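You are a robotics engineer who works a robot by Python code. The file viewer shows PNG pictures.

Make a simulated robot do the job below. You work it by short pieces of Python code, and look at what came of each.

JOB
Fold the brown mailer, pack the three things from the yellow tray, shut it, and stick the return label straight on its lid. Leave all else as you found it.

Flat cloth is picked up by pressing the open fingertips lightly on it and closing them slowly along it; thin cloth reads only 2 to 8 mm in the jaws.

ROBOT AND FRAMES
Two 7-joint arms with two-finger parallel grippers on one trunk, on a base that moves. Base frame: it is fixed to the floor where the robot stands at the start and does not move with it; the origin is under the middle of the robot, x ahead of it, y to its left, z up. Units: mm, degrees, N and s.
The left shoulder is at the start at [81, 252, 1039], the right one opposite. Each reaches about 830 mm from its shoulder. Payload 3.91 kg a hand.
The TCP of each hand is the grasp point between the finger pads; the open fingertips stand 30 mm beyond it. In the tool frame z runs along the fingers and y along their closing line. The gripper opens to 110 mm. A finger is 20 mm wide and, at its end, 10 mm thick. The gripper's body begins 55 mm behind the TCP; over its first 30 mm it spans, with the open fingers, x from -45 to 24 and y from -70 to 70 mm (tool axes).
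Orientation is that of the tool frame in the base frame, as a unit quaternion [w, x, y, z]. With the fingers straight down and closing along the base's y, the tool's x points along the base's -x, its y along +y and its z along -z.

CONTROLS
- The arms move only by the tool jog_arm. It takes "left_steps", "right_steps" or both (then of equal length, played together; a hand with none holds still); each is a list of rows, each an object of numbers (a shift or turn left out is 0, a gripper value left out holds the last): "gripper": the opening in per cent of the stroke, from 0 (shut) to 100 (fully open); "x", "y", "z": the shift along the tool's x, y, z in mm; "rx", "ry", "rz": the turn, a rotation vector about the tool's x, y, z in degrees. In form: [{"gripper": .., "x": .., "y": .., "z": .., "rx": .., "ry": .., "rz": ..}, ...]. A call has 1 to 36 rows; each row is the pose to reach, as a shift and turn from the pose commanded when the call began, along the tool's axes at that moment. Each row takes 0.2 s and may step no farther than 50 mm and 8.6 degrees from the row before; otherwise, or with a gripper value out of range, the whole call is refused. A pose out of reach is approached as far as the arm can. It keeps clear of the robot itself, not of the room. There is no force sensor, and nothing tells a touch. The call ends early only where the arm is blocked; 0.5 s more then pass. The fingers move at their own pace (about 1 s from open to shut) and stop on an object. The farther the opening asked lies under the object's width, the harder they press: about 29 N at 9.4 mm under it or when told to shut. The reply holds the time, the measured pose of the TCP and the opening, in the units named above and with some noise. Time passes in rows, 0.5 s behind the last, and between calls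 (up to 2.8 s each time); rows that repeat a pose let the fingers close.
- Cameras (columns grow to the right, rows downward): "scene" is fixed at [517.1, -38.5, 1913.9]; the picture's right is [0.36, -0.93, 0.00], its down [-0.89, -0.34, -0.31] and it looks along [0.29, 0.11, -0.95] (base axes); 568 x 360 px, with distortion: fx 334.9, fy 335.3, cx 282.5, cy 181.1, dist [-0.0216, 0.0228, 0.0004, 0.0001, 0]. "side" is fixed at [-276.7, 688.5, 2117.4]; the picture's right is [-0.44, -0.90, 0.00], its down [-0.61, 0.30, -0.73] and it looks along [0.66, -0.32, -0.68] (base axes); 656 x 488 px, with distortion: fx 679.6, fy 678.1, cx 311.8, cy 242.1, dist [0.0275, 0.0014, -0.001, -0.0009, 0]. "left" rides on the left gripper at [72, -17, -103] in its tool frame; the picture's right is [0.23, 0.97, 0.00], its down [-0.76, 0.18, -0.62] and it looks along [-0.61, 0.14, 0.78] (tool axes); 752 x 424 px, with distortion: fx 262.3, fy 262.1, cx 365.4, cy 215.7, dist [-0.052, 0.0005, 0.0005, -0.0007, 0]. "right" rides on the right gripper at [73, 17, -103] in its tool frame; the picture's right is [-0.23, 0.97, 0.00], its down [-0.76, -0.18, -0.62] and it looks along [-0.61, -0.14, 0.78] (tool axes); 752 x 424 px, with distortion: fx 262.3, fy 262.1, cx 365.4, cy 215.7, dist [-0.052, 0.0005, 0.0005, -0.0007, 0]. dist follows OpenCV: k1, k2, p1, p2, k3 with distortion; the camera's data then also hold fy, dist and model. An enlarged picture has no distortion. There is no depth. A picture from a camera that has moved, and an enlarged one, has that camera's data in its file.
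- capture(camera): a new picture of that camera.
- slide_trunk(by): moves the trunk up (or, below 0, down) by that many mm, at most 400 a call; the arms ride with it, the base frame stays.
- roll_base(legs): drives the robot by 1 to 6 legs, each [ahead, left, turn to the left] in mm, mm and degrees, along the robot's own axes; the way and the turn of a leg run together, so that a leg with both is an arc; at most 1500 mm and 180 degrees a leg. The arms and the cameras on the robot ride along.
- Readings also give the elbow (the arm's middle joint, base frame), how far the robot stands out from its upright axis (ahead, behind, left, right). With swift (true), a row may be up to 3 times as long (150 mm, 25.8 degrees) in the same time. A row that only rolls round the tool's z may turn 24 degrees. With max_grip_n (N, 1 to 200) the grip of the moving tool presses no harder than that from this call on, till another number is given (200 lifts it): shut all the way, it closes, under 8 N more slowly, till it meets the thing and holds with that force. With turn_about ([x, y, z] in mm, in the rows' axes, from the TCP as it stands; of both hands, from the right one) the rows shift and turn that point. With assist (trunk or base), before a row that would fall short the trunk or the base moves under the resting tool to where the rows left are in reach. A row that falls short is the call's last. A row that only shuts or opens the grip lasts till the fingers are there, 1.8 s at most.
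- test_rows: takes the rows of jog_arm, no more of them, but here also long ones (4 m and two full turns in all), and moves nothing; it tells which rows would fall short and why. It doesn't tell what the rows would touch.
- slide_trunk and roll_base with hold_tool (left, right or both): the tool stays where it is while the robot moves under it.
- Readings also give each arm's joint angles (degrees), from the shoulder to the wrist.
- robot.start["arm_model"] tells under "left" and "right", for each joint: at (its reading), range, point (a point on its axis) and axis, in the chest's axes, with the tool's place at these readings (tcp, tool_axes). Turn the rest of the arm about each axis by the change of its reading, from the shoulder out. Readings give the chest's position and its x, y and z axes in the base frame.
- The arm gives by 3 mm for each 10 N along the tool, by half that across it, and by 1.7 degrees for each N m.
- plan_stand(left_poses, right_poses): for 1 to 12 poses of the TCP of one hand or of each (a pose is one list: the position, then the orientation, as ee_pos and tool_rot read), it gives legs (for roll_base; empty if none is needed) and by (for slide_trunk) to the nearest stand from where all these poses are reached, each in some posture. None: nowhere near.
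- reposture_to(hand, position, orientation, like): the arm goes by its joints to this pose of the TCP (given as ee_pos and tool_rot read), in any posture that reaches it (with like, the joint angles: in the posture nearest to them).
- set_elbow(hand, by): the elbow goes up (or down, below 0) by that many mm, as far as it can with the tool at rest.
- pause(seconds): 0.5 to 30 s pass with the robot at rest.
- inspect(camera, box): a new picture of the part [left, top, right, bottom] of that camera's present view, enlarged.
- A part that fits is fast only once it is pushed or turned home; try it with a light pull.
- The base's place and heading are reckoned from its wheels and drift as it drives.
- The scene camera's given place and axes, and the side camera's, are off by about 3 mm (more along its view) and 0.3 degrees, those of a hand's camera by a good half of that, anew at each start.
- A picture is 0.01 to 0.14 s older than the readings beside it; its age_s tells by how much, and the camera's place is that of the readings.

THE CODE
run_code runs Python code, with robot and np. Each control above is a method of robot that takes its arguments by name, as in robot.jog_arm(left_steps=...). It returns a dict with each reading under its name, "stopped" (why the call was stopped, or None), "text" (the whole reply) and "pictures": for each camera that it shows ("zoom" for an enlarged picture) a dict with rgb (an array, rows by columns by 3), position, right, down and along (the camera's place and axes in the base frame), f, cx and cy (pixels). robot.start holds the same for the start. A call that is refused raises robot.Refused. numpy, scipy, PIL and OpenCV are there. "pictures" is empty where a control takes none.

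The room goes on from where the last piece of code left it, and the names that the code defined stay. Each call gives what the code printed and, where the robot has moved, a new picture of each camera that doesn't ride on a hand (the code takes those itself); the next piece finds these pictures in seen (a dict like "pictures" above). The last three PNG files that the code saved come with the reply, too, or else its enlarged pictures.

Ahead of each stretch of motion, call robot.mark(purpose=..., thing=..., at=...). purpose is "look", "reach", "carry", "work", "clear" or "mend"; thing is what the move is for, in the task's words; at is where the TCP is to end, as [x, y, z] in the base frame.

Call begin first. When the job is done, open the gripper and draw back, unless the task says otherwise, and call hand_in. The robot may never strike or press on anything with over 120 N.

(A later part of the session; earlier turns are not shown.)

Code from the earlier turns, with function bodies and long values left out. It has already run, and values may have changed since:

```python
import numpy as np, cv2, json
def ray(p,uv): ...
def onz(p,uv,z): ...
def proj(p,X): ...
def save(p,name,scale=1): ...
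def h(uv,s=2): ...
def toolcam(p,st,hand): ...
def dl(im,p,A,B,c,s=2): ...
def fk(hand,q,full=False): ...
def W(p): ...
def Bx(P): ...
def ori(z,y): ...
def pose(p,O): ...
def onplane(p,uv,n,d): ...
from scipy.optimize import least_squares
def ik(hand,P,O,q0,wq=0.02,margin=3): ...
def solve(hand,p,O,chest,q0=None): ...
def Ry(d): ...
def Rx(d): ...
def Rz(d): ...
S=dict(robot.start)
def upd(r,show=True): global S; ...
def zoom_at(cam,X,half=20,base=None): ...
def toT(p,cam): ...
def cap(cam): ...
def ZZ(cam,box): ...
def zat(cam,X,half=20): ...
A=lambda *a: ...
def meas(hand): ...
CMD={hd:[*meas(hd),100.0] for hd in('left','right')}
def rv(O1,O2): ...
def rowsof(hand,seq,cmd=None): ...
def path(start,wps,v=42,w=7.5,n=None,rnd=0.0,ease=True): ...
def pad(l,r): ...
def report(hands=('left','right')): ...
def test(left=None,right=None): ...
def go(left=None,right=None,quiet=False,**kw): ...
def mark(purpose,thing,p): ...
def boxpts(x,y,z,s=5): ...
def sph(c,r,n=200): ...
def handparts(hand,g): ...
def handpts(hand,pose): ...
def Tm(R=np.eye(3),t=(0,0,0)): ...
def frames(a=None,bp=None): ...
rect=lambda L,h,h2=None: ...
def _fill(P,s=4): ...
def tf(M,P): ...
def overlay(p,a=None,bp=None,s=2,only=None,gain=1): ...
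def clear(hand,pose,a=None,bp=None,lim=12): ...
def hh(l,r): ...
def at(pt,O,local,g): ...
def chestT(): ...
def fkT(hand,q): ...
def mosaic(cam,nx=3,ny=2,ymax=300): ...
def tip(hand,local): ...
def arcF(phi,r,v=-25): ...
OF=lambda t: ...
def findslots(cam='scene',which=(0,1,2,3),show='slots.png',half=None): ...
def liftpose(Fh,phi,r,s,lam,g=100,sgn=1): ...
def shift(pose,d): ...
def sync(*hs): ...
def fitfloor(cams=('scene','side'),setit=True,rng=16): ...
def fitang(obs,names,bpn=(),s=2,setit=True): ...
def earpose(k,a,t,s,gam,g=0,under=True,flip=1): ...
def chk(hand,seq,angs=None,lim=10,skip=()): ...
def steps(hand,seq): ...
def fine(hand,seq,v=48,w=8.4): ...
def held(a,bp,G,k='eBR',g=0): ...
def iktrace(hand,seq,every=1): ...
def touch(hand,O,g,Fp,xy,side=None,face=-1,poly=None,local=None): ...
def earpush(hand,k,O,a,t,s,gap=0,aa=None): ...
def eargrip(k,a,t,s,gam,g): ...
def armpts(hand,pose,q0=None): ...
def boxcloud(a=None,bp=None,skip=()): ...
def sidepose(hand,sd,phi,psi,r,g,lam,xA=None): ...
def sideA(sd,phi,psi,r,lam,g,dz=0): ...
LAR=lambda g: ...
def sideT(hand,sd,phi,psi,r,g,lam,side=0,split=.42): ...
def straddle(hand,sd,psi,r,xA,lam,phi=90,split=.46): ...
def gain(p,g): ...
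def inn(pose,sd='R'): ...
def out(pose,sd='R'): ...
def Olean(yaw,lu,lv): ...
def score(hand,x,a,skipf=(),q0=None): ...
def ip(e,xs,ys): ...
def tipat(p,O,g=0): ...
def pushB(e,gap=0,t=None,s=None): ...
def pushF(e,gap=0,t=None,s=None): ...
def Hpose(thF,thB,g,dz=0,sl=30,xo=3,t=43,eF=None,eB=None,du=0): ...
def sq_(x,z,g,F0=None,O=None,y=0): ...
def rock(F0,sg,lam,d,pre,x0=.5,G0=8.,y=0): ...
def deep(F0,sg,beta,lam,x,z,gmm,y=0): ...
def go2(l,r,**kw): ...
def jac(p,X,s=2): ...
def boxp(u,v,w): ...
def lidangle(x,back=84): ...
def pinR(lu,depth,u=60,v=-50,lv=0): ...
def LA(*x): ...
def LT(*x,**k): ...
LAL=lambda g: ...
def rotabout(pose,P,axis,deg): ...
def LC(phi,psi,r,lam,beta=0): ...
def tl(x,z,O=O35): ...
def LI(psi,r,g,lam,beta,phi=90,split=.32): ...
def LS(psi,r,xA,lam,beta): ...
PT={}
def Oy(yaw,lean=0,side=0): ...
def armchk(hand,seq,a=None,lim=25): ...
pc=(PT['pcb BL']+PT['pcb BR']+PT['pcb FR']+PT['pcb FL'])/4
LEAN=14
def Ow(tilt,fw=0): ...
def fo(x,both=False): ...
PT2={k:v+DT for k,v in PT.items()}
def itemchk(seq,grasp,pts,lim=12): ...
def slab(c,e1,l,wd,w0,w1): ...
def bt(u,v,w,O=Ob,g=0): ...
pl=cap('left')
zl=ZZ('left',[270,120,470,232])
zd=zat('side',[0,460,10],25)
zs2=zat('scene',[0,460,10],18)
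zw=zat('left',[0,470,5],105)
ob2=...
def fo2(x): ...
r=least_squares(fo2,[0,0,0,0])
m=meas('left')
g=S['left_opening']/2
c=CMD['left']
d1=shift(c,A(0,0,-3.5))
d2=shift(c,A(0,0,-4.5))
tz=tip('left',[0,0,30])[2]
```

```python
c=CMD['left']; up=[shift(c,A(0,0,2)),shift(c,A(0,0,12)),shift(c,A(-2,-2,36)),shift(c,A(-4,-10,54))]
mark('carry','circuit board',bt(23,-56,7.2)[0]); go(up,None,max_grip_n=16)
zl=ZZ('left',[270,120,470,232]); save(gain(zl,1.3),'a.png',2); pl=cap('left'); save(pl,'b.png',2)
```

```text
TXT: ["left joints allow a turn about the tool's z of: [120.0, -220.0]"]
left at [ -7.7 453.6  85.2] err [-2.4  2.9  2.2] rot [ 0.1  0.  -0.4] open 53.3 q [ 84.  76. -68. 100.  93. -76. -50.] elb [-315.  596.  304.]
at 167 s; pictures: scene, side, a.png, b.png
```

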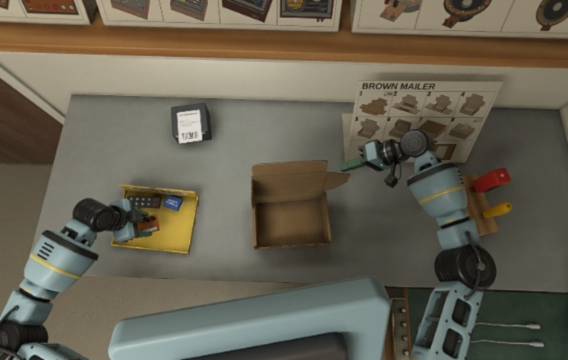

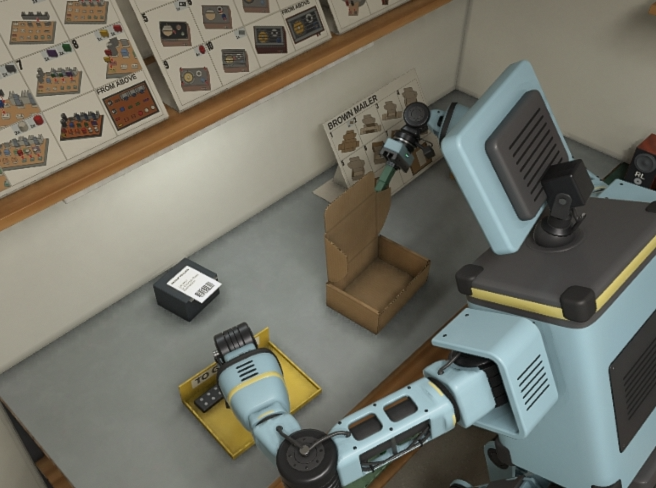

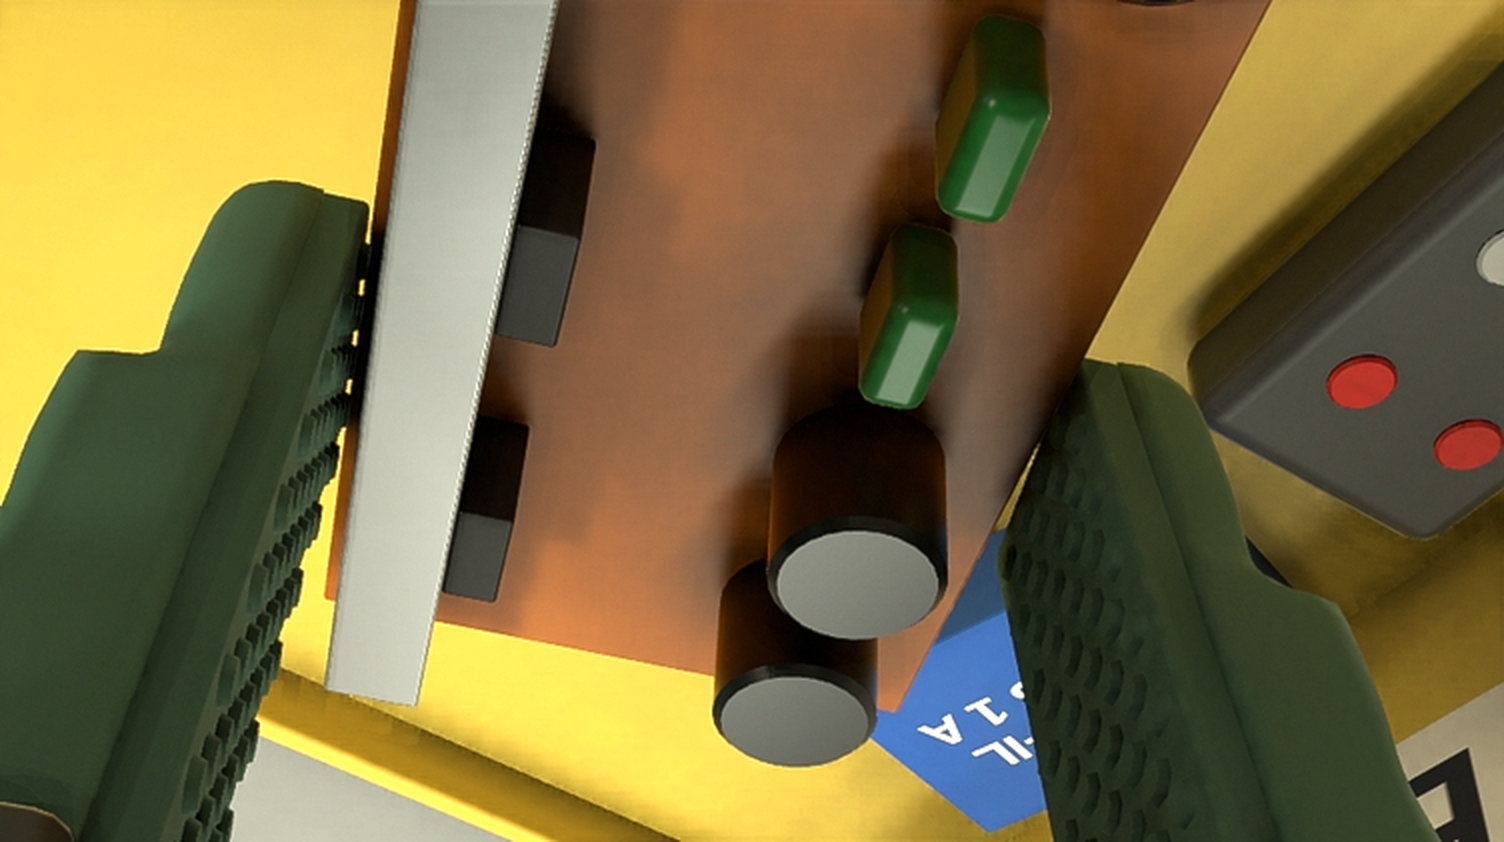

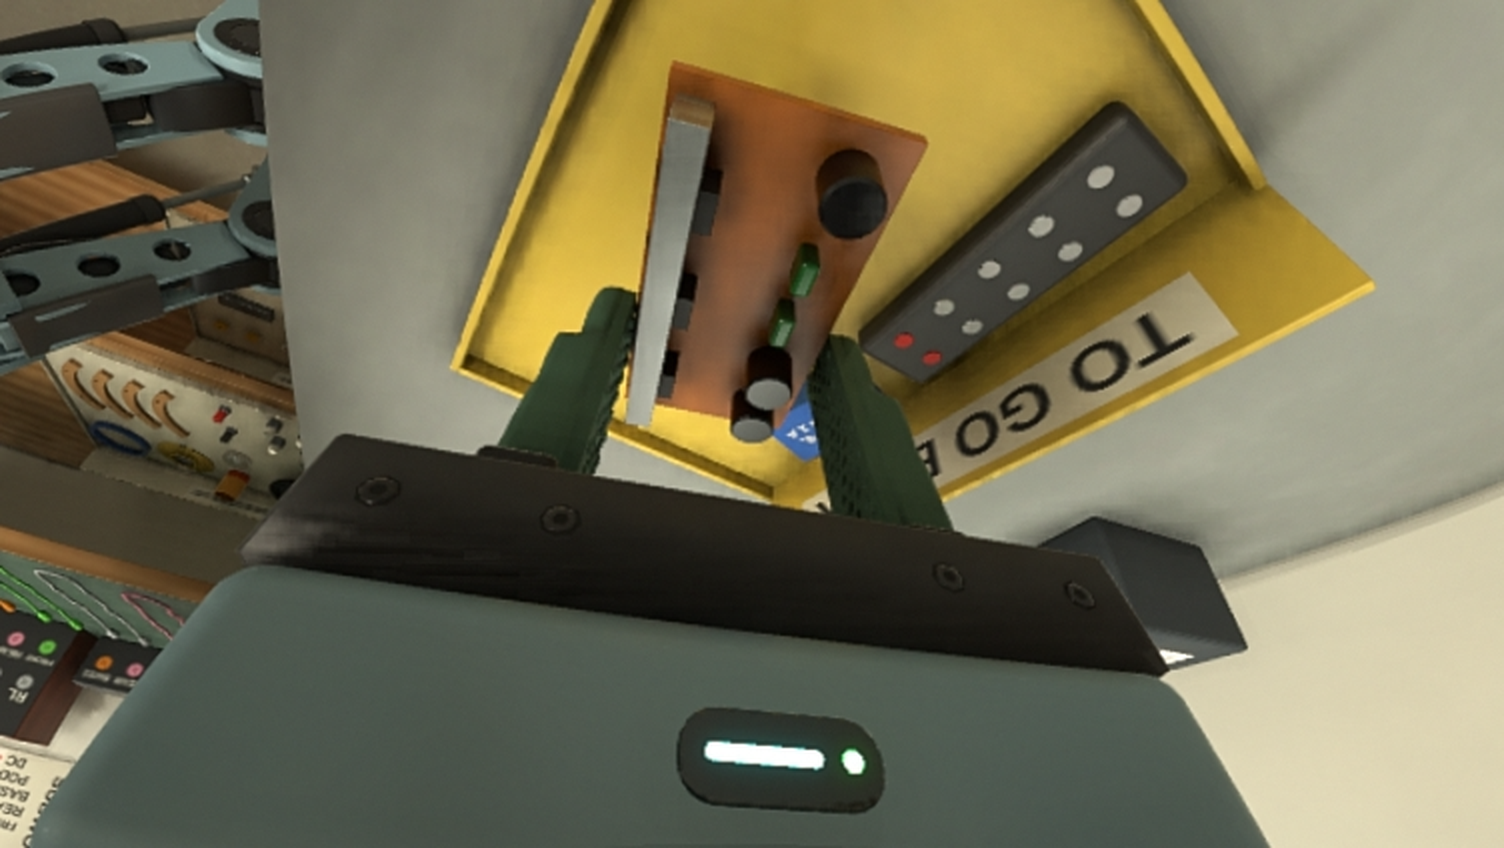

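```python
sync('left')
car=path(CMD['left'],[tipat(A(-25,290,118),Oy(-35,LEAN),0),bt(-25,110,122),bt(-12,10,120),bt(18,-50,100),bt(21,-53,45),bt(21,-53,24)],rnd=.6,v=44)
print(len(car),steps('left',car))
mark('carry','circuit board',bt(21,-54,5)[0]); go(car,None)
pl=cap('left'); save(overlay(pl,gain=1.4,only=['floor','front','sL','sR','iL','iR','back']),'a.png')
```

```text
18 ('max step', np.float64(42.3), np.float64(7.2))
TXT: ["left joints allow a turn about the tool's z of: [260.0, -120.0]"]
left at [ 41.2 -50.8  51.3] err [ 1.4 -1.2 -1.8] rot [ 0.1 -0.3  0.2] open 53.3 q [ 95.  -2. -85.  76.  56. -89.  83.] elb [-103.  236.  244.]
at 171 s; pictures: scene, side, a.png
```

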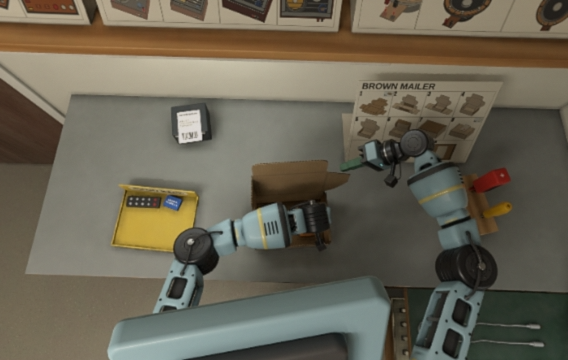

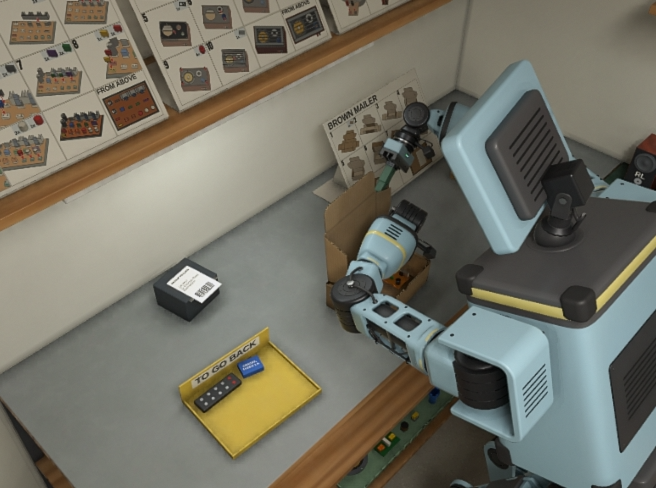

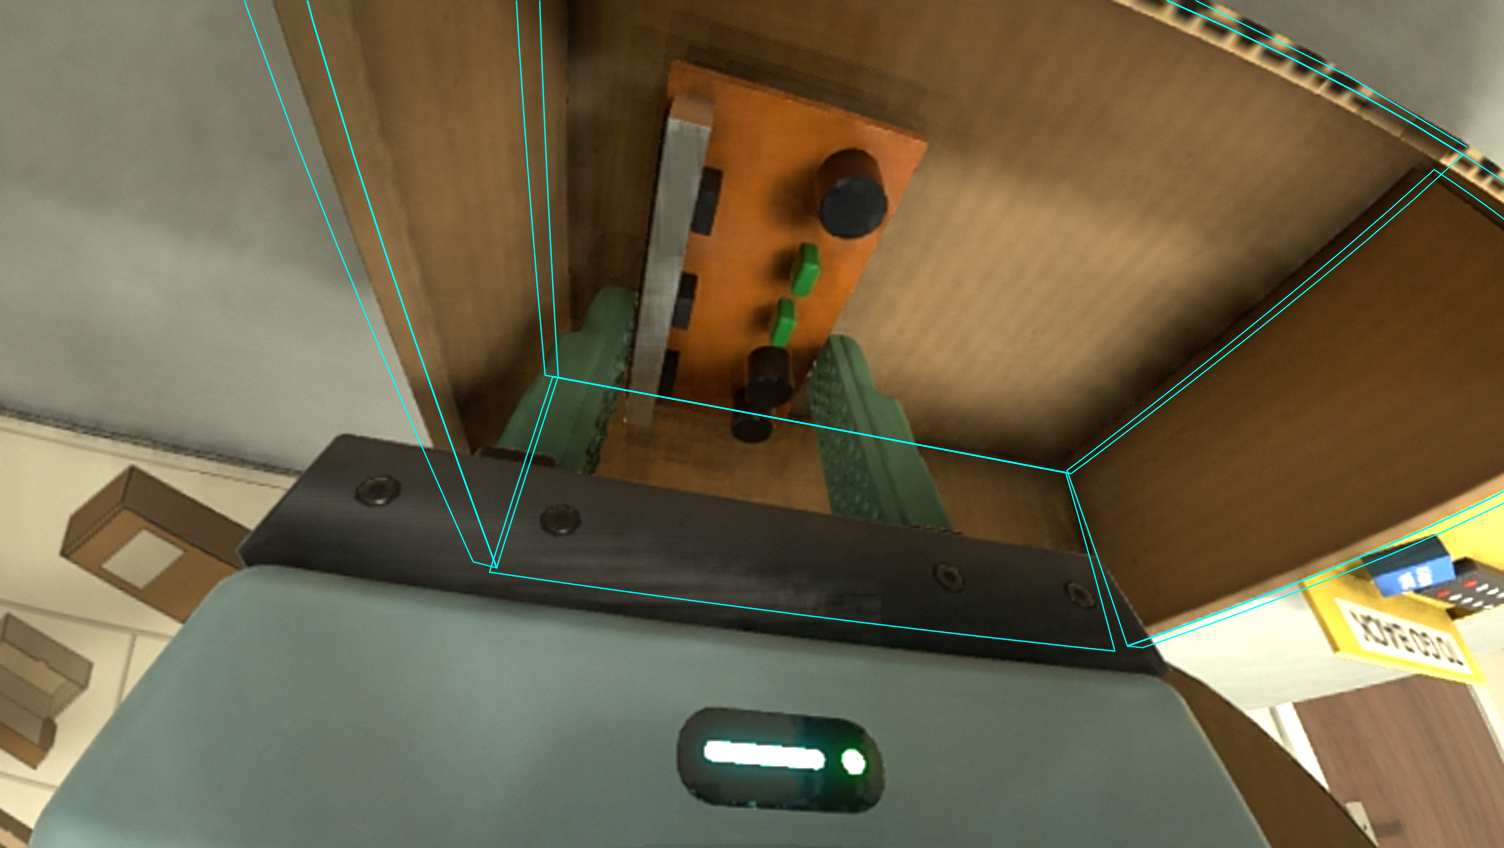

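```python
sync('left')
P1=bt(21,-50,4.6)
seq=[bt(21,-51,14),bt(21,-50,7),P1,(P1[0],P1[1],60/1.1)]
mark('carry','circuit board',P1[0]); go(seq,None); print('tip',tip('left',[0,0,30]))
# remote grasp
rc=(PT2['rem b1']+PT2['rem f1']+PT2['rem b5']+PT2['rem f5'])/4; print(rc)
Orem=Oy(-90.3,LEAN,-6); print(Orem[:,2])
```

```text
TXT: ["left joints allow a turn about the tool's z of: [260.0, -120.0]"]
left at [ 38.9 -47.1  34.9] err [-0.6 -0.5  1.2] rot [-0.1  0.2 -0. ] open 60.3 q [ 93.  -1. -86.  76.  56. -88.  83.] elb [-104.  239.  232.]
tip [ 46.1 -46.3   5.8]
[ 76.8 490.3  11.2]
[ 0.1 -0.2 -1. ]
at 172 s; pictures: scene, side
```

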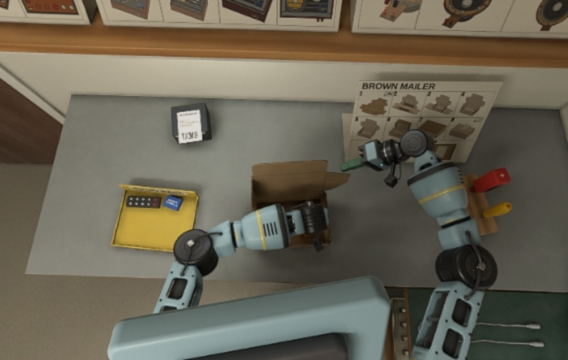

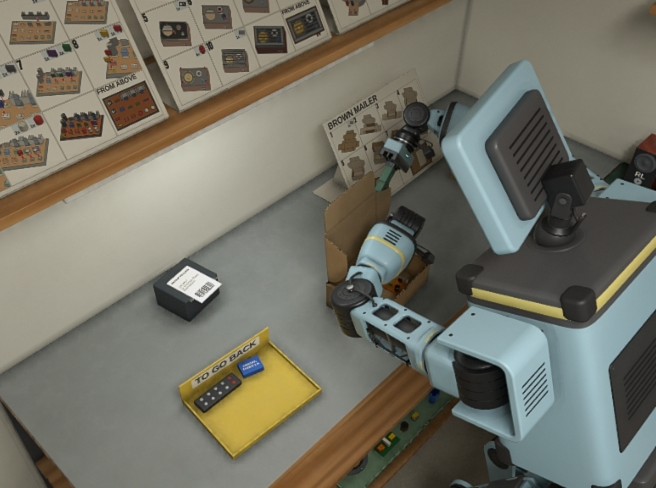

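```python
g0=60/1.1
Gr=tipat(A(rc[0]-1.5,rc[1]+2,2.5),Orem,46/1.1)
hov=shift(Gr,A(-9,9,40))
lp=path(CMD['left'],[bt(18,-47,45,g=g0),bt(4,-25,108,g=g0),bt(-25,110,112,g=50),tipat(A(0,330,105),Oy(-52,LEAN,-3),44),shift(Gr,A(-22,0,72)),hov],rnd=.6,v=46)
print(len(lp),steps('left',lp)); chk('left',lp[1:],lim=10); print(armchk('left',lp))
mark('reach','remote in the yellow tray',Gr[0]); go(lp,None)
zl=zat('left',[80,490,10],110); im=cv2.resize(zl['rgb'],None,fx=2,fy=2,interpolation=cv2.INTER_CUBIC)
for k,X in PT2.items():
    if not k.startswith(('pcb','hs','cap')): q=(proj(zl,X)+.5)*2-.5; cv2.circle(im,(int(q[0]),int(q[1])),2,(255,0,255),-1)
save(im,'a.png')
zs2=zat('scene',boxp(10,0,60),40); save(gain(zs2,1.5),'b.png',2)
```

```text
21 ('max step', np.float64(44.1), np.float64(7.2))
[]
TXT: ["left joints allow a turn about the tool's z of: [90.0, -250.0]"]
left at [ 60.3 508.5  74.1] err [-2.9 -0.1  2.7] rot [ 0.2 -0.2  0. ] open 45.8 q [ 93.  67. -76.  76.  97. -76. -83.] elb [-263.  578.  297.]
at 177 s; pictures: scene, side, a.png, b.png
```

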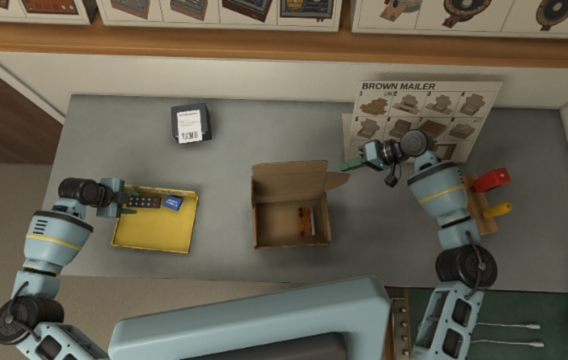

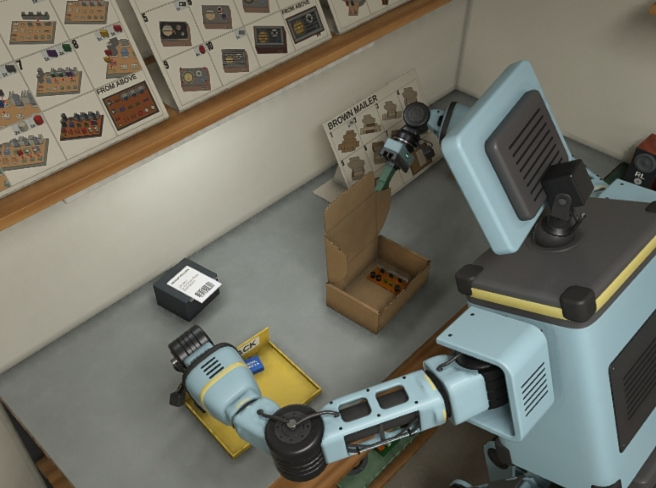

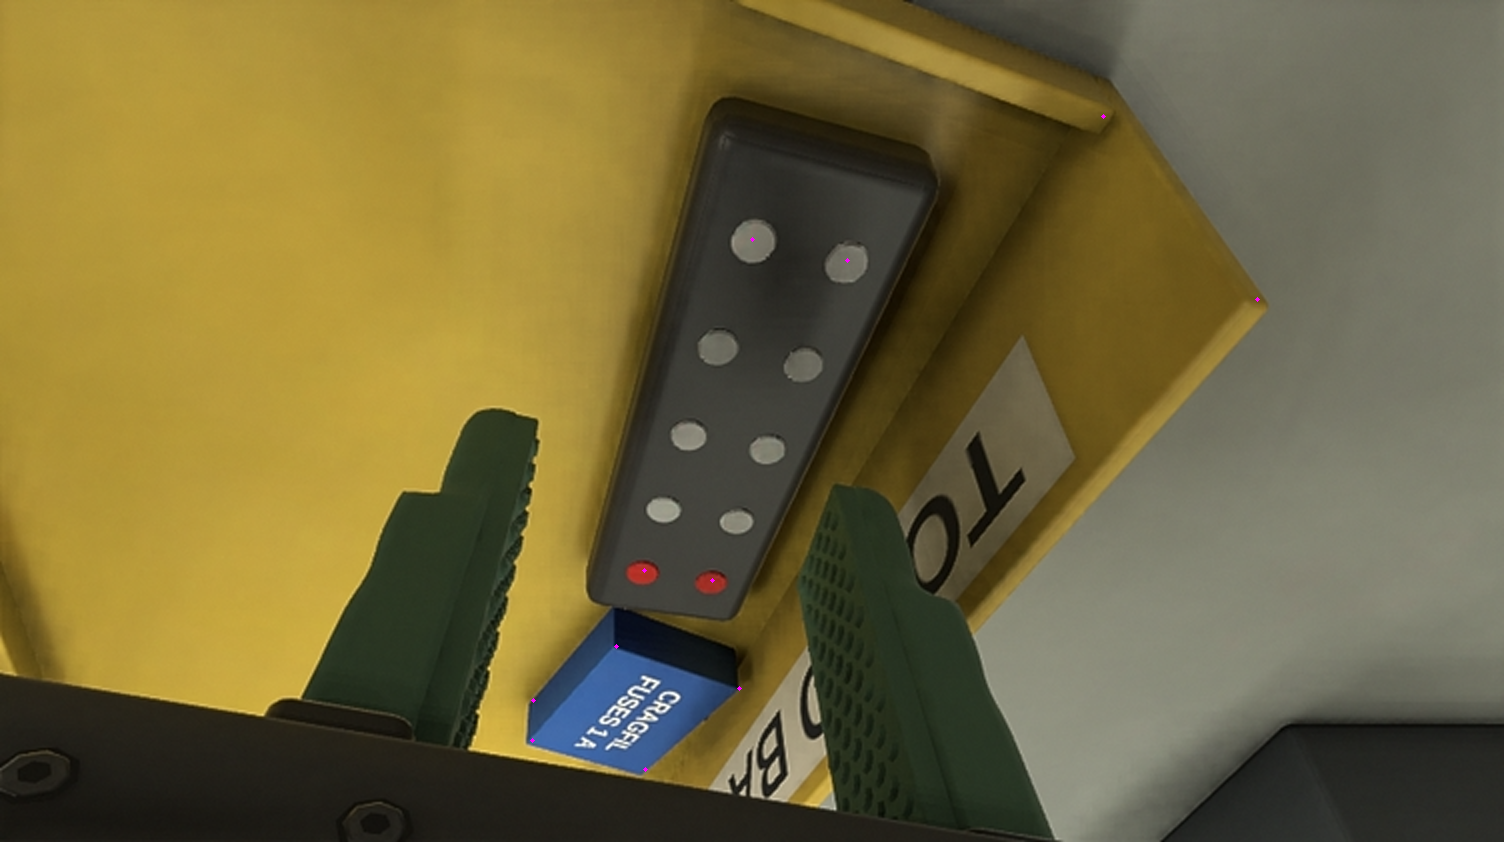

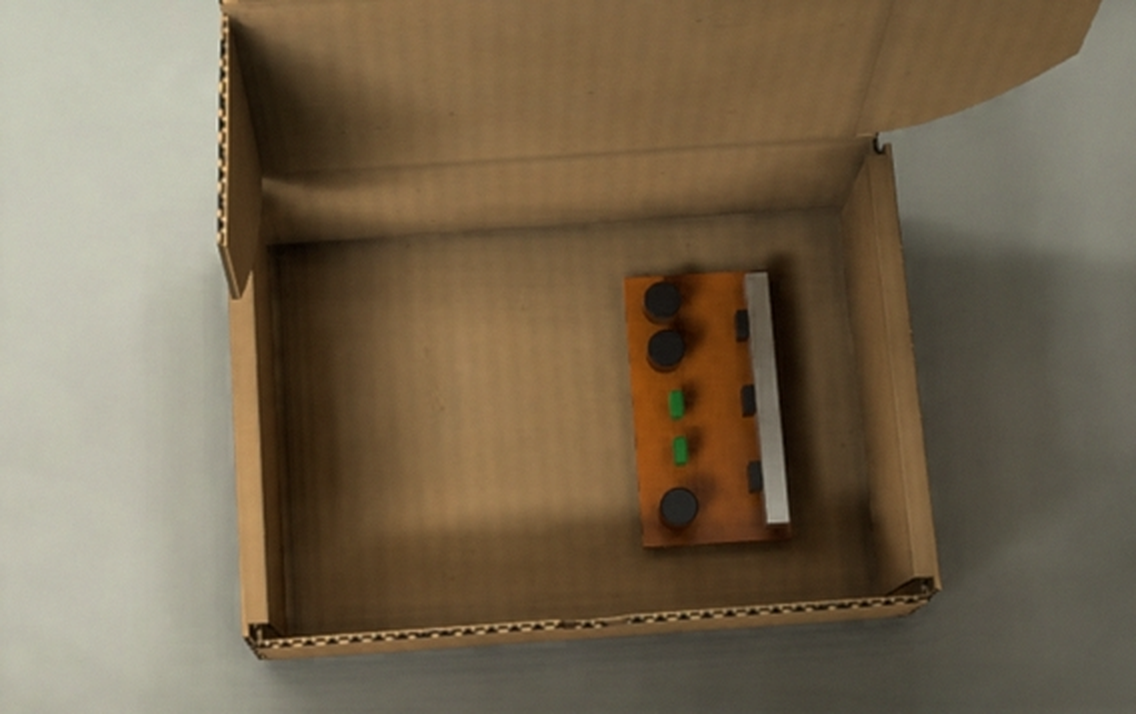

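```python
for nm,uv,w in(('rem back',(937,190),8.5),('rem back',(742,603),8.5),('rem front',(704,120),5),('rem front',(589,575),5),('sign base',(1068,130),-2.6),('sign base',(852,476),-2.6),('sign base',(760,630),-2.6),('sign top',(1249,304),55),('sign top',(965,612),55)):
    print(nm,onz(zl,h(uv),w).round(1))
for k,uv in(('rem f1',(753,241)),('rem b1',(847,261)),('rem f5',(642,573)),('rem b5',(711,582))): print(k,onz(zl,h(uv),PT2[k][2]).round(1),PT2[k])
```

```text
rem back [ 95.4 542.8   8.5]
rem back [ 94.4 441.1   8.5]
rem front [ 57.9 543.2   5. ]
rem front [ 57.6 439.9   5. ]
sign base [116.4 551.6  -2.6]
sign base [110.5 475.3  -2.6]
sign base [107.1 418.7  -2.6]
sign top [118.2 558.3  55. ]
sign top [112.1 498.6  55. ]
rem f1 [ 69.1 530.   11.3] [ 69.  530.2  11.3]
rem b1 [ 85.  530.2  11.4] [ 85.1 530.3  11.4]
rem f5 [ 68.2 449.6  11. ] [ 68.6 450.5  11. ]
rem b5 [ 84.2 449.7  11. ] [ 84.5 450.2  11. ]
at 177 s; pictures: none, as the robot has not moved
```

```python
def rg(pad,w,side,gmm=44,v=491):
    O=Oy(-90.6,LEAN,-side); return tipat(A(pad-gmm/2*np.cos(np.radians(side)),v+(w-2)*.2,w),O,gmm/1.1)
sync('left')
seq=[rg(90,34,6),rg(94,23,6),rg(97.3,15,6)]
mark('reach','remote',rg(92.5,2,0)[0]); go(seq,None)
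print('rear pad',tip('left',[0,S['left_opening']/2,30]))
zl=zat('left',[90,490,10],70); save(gain(zl,1.3),'a.png',2)
```

```text
TXT: ["left joints allow a turn about the tool's z of: [80.0, -250.0]"]
left at [ 73.7 501.5  43.6] err [ 1.4  0.6 -0.3] rot [ 0.2 -0.1 -0.3] open 44.1 q [ 90.  63. -76.  72.  96. -73. -85.] elb [-244.  564.  280.]
rear pad [ 98.6 494.6  16.8]
at 178 s; pictures: scene, side, a.png
```

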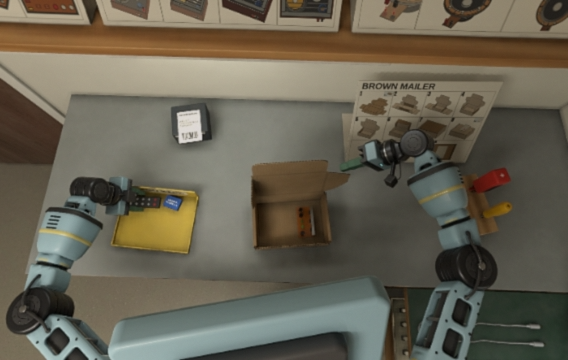

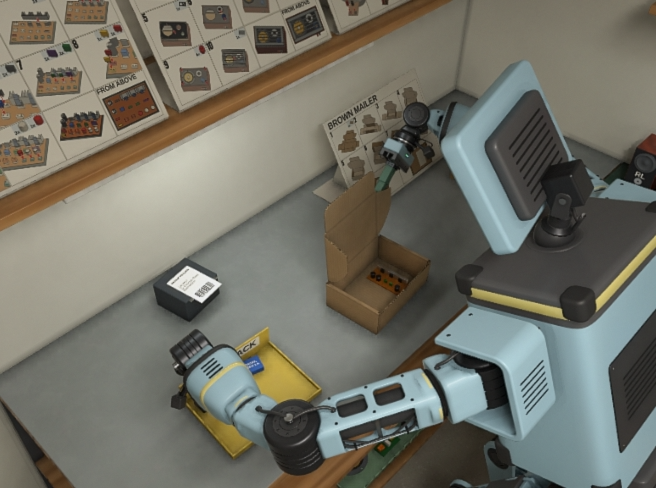

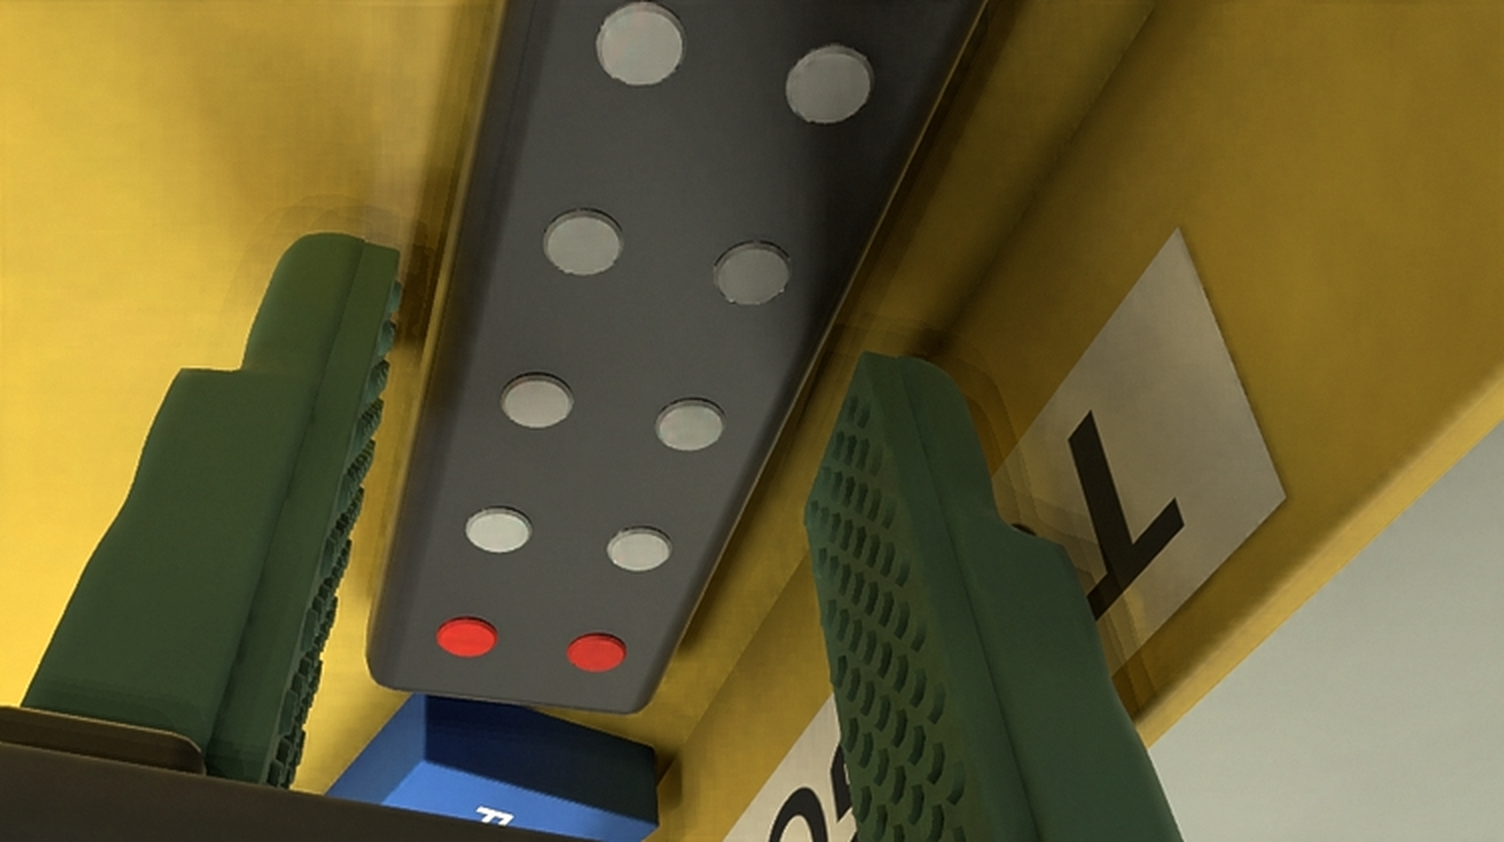

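```python
print(onz(zl,h((640,43)),11.3),onz(zl,h((829,83)),11.3),onz(zl,h((597,652)),11.1))
sync('left')
G=rg(94,2.2,0)
seq=[rg(97.6,9,6),rg(96.6,4.8,4),rg(95,2.8,1.5),G,(G[0],G[1],0)]
mark('reach','remote',G[0]); go(seq,None,max_grip_n=16)
print('tip',tip('left',[0,0,30])); pl=cap('left'); save(pl,'a.png',2)
Gc=CMD['left']; tw=tip('left',[0,0,30])
car=path(Gc,[shift(Gc,A(-12,0,45)),shift(Gc,A(-35,-40,78)),tipat(A(-12,300,116),Oy(-46,LEAN),0),bt(-45,125,118),bt(-40,70,118),bt(2,20,98),bt(4,16,45),bt(4,16,24)],rnd=.6,v=44)
print(len(car),steps('left',car)); chk('left',[(x[0],x[1],34) for x in car],lim=14); print(armchk('left',car)); print(itemchk(car,Gc,slab(A(tw[0],490,0),A(0,1,0),115,37,-3,11),lim=22))
print([round(float((x[0]+30*x[1][:,2])[2])) for x in car])
```

```text
[ 67.9 531.2  11.3] [ 83.8 531.1  11.3] [ 82.9 451.4  11.1]
TXT: ["left joints allow a turn about the tool's z of: [80.0, -260.0]"]
left at [ 70.8 498.4  31.2] err [-1.3  0.1 -0.1] rot [ 0.  -0.   0.3] open 37.6 q [ 91.  59. -77.  66.  96. -78. -87.] elb [-235.  549.  272.]
tip [ 70.7 491.2   2.1]
22 ('max step', np.float64(40.1), np.float64(7.2))
[]
[(15, {'wL': 17}), (16, {'wL': 16}), (19, {'back': 21}), (20, {'back': 17}), (21, {'back': 16})]
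[23, 56, 77, 86, 92, 98, 103, 109, 114, 116, 117, 117, 117, 117, 118, 118, 118, 114, 101, 70, 39, 24]
at 180 s; pictures: scene, side, a.png
```

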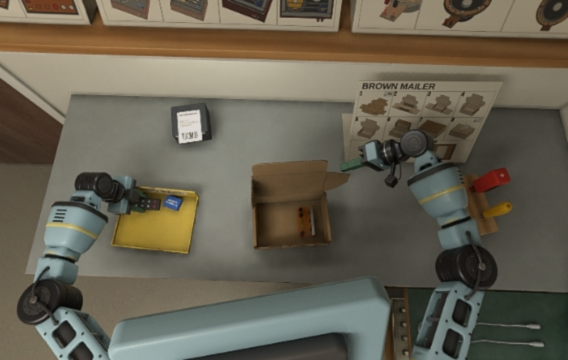

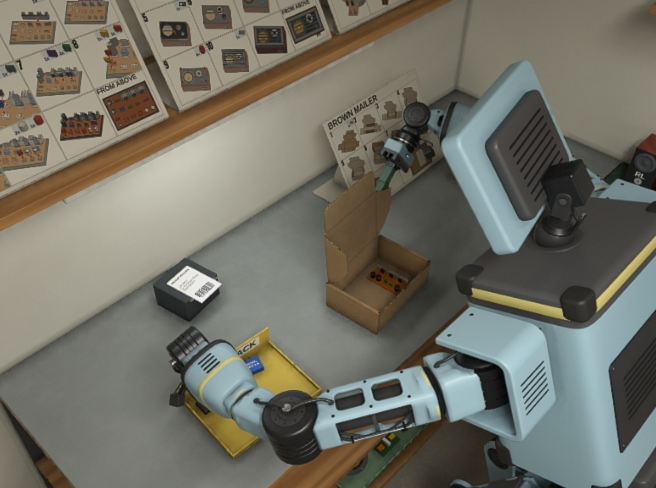

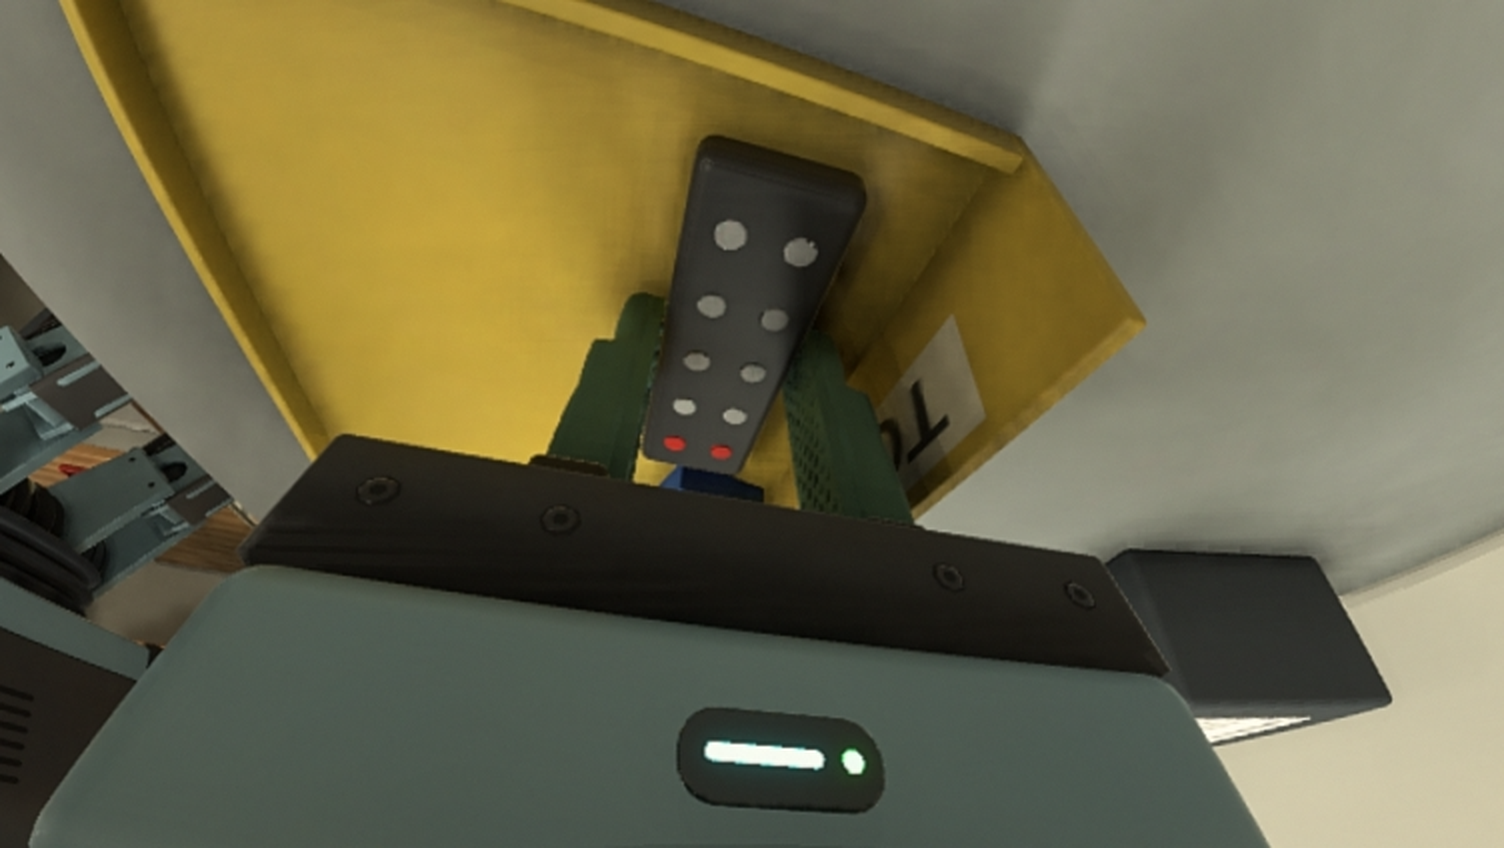

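```python
mark('carry','remote',bt(4,16,4.5)[0]); go(car,None)
assert 35<S['left_opening']<39
sync('left')
P2=bt(4,16,4.2)
seq=[bt(4,16,14),bt(4,16,7),P2,(P2[0],P2[1],45/1.1)]
pl=cap('left'); save(overlay(pl,gain=1.4,only=['floor','front','sL','sR','iL','iR','back']),'a.png')
```

```text
TXT: ["left joints allow a turn about the tool's z of: [270.0, -130.0]"]
left at [15.7 17.5 50.4] err [-0.2  0.1 -2.7] rot [ 0.1 -0.5  0.1] open 37.5 q [ 95.  11. -88.  94.  58. -89.  88.] elb [-100.  312.  243.]
at 185 s; pictures: scene, side, a.png
```

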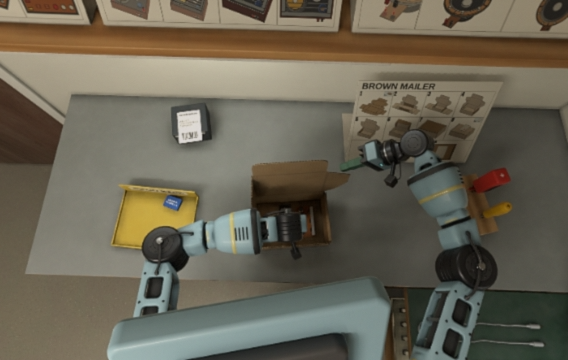

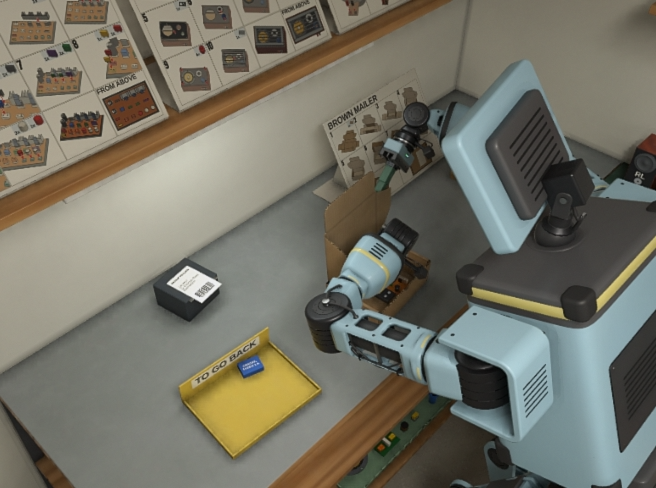

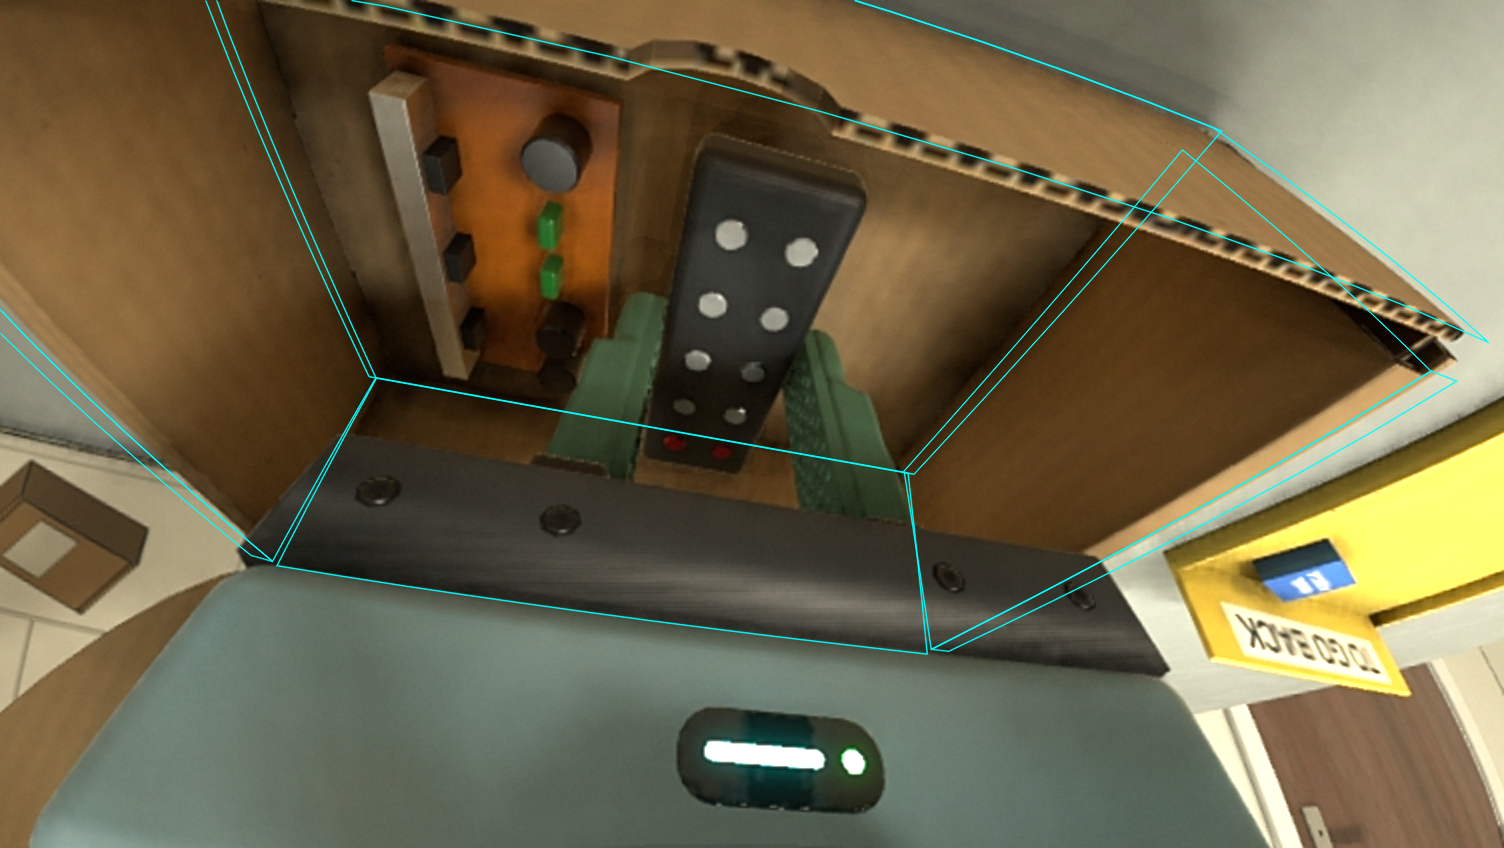

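```python
P2=bt(4,16,3.2)
seq=[bt(4,16,13),bt(4,16,6),P2,(P2[0],P2[1],45/1.1)]
mark('carry','remote',P2[0]); go(seq,None); print('tip',tip('left',[0,0,30]))
fc=(PT2['fuse BL']+PT2['fuse BR']+PT2['fuse FR']+PT2['fuse FL'])/4; print(fc)
Of=Oy(-17,0); Gf=tipat(A(fc[0]-1,fc[1],2),Of,62/1.1); g0=45/1.1
lp=path(CMD['left'],[bt(2,17,45,g=g0),bt(-12,35,106,g=g0),bt(-25,115,110,g=48),tipat(A(35,320,98),Oy(-12,5),56),shift(Gf,A(-5,-2,62)),shift(Gf,A(0,0,24))],rnd=.6,v=44)
print(len(lp),steps('left',lp)); chk('left',lp[1:],lim=10); print(armchk('left',lp))
mark('reach','fuse box in the yellow tray',Gf[0]); go(lp,None)
zl=zat('left',fc,80); im=cv2.resize(zl['rgb'],None,fx=2,fy=2,interpolation=cv2.INTER_CUBIC)
for k,X in PT2.items():
    if k.startswith('fuse'): q=(proj(zl,X)+.5)*2-.5; cv2.circle(im,(int(q[0]),int(q[1])),3,(255,0,255),-1)
save(im,'a.png')
zs2=zat('scene',boxp(10,0,60),40); save(gain(zs2,1.5),'b.png',2)
```

```text
TXT: ["left joints allow a turn about the tool's z of: [270.0, -130.0]"]
left at [15.7 16.6 33.2] err [-0.3 -0.7  0.9] rot [-0.4  0.2  0.3] open 45.2 q [ 94.  11. -89.  92.  57. -88.  87.] elb [-102.  313.  234.]
tip [22.8 17.6  4.1]
[ 77.6 392.2  10.8]
14 ('max step', np.float64(41.9), np.float64(3.9))
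[]
TXT: ["left joints allow a turn about the tool's z of: [180.0, -160.0]"]
left at [ 74.4 390.7  57. ] err [-2.2 -1.5  1. ] rot [0.1 0.1 0.1] open 62.3 q [ 96.  53. -81.  85.  80. -84.  15.] elb [-201.  530.  282.]
at 189 s; pictures: scene, side, a.png, b.png
```

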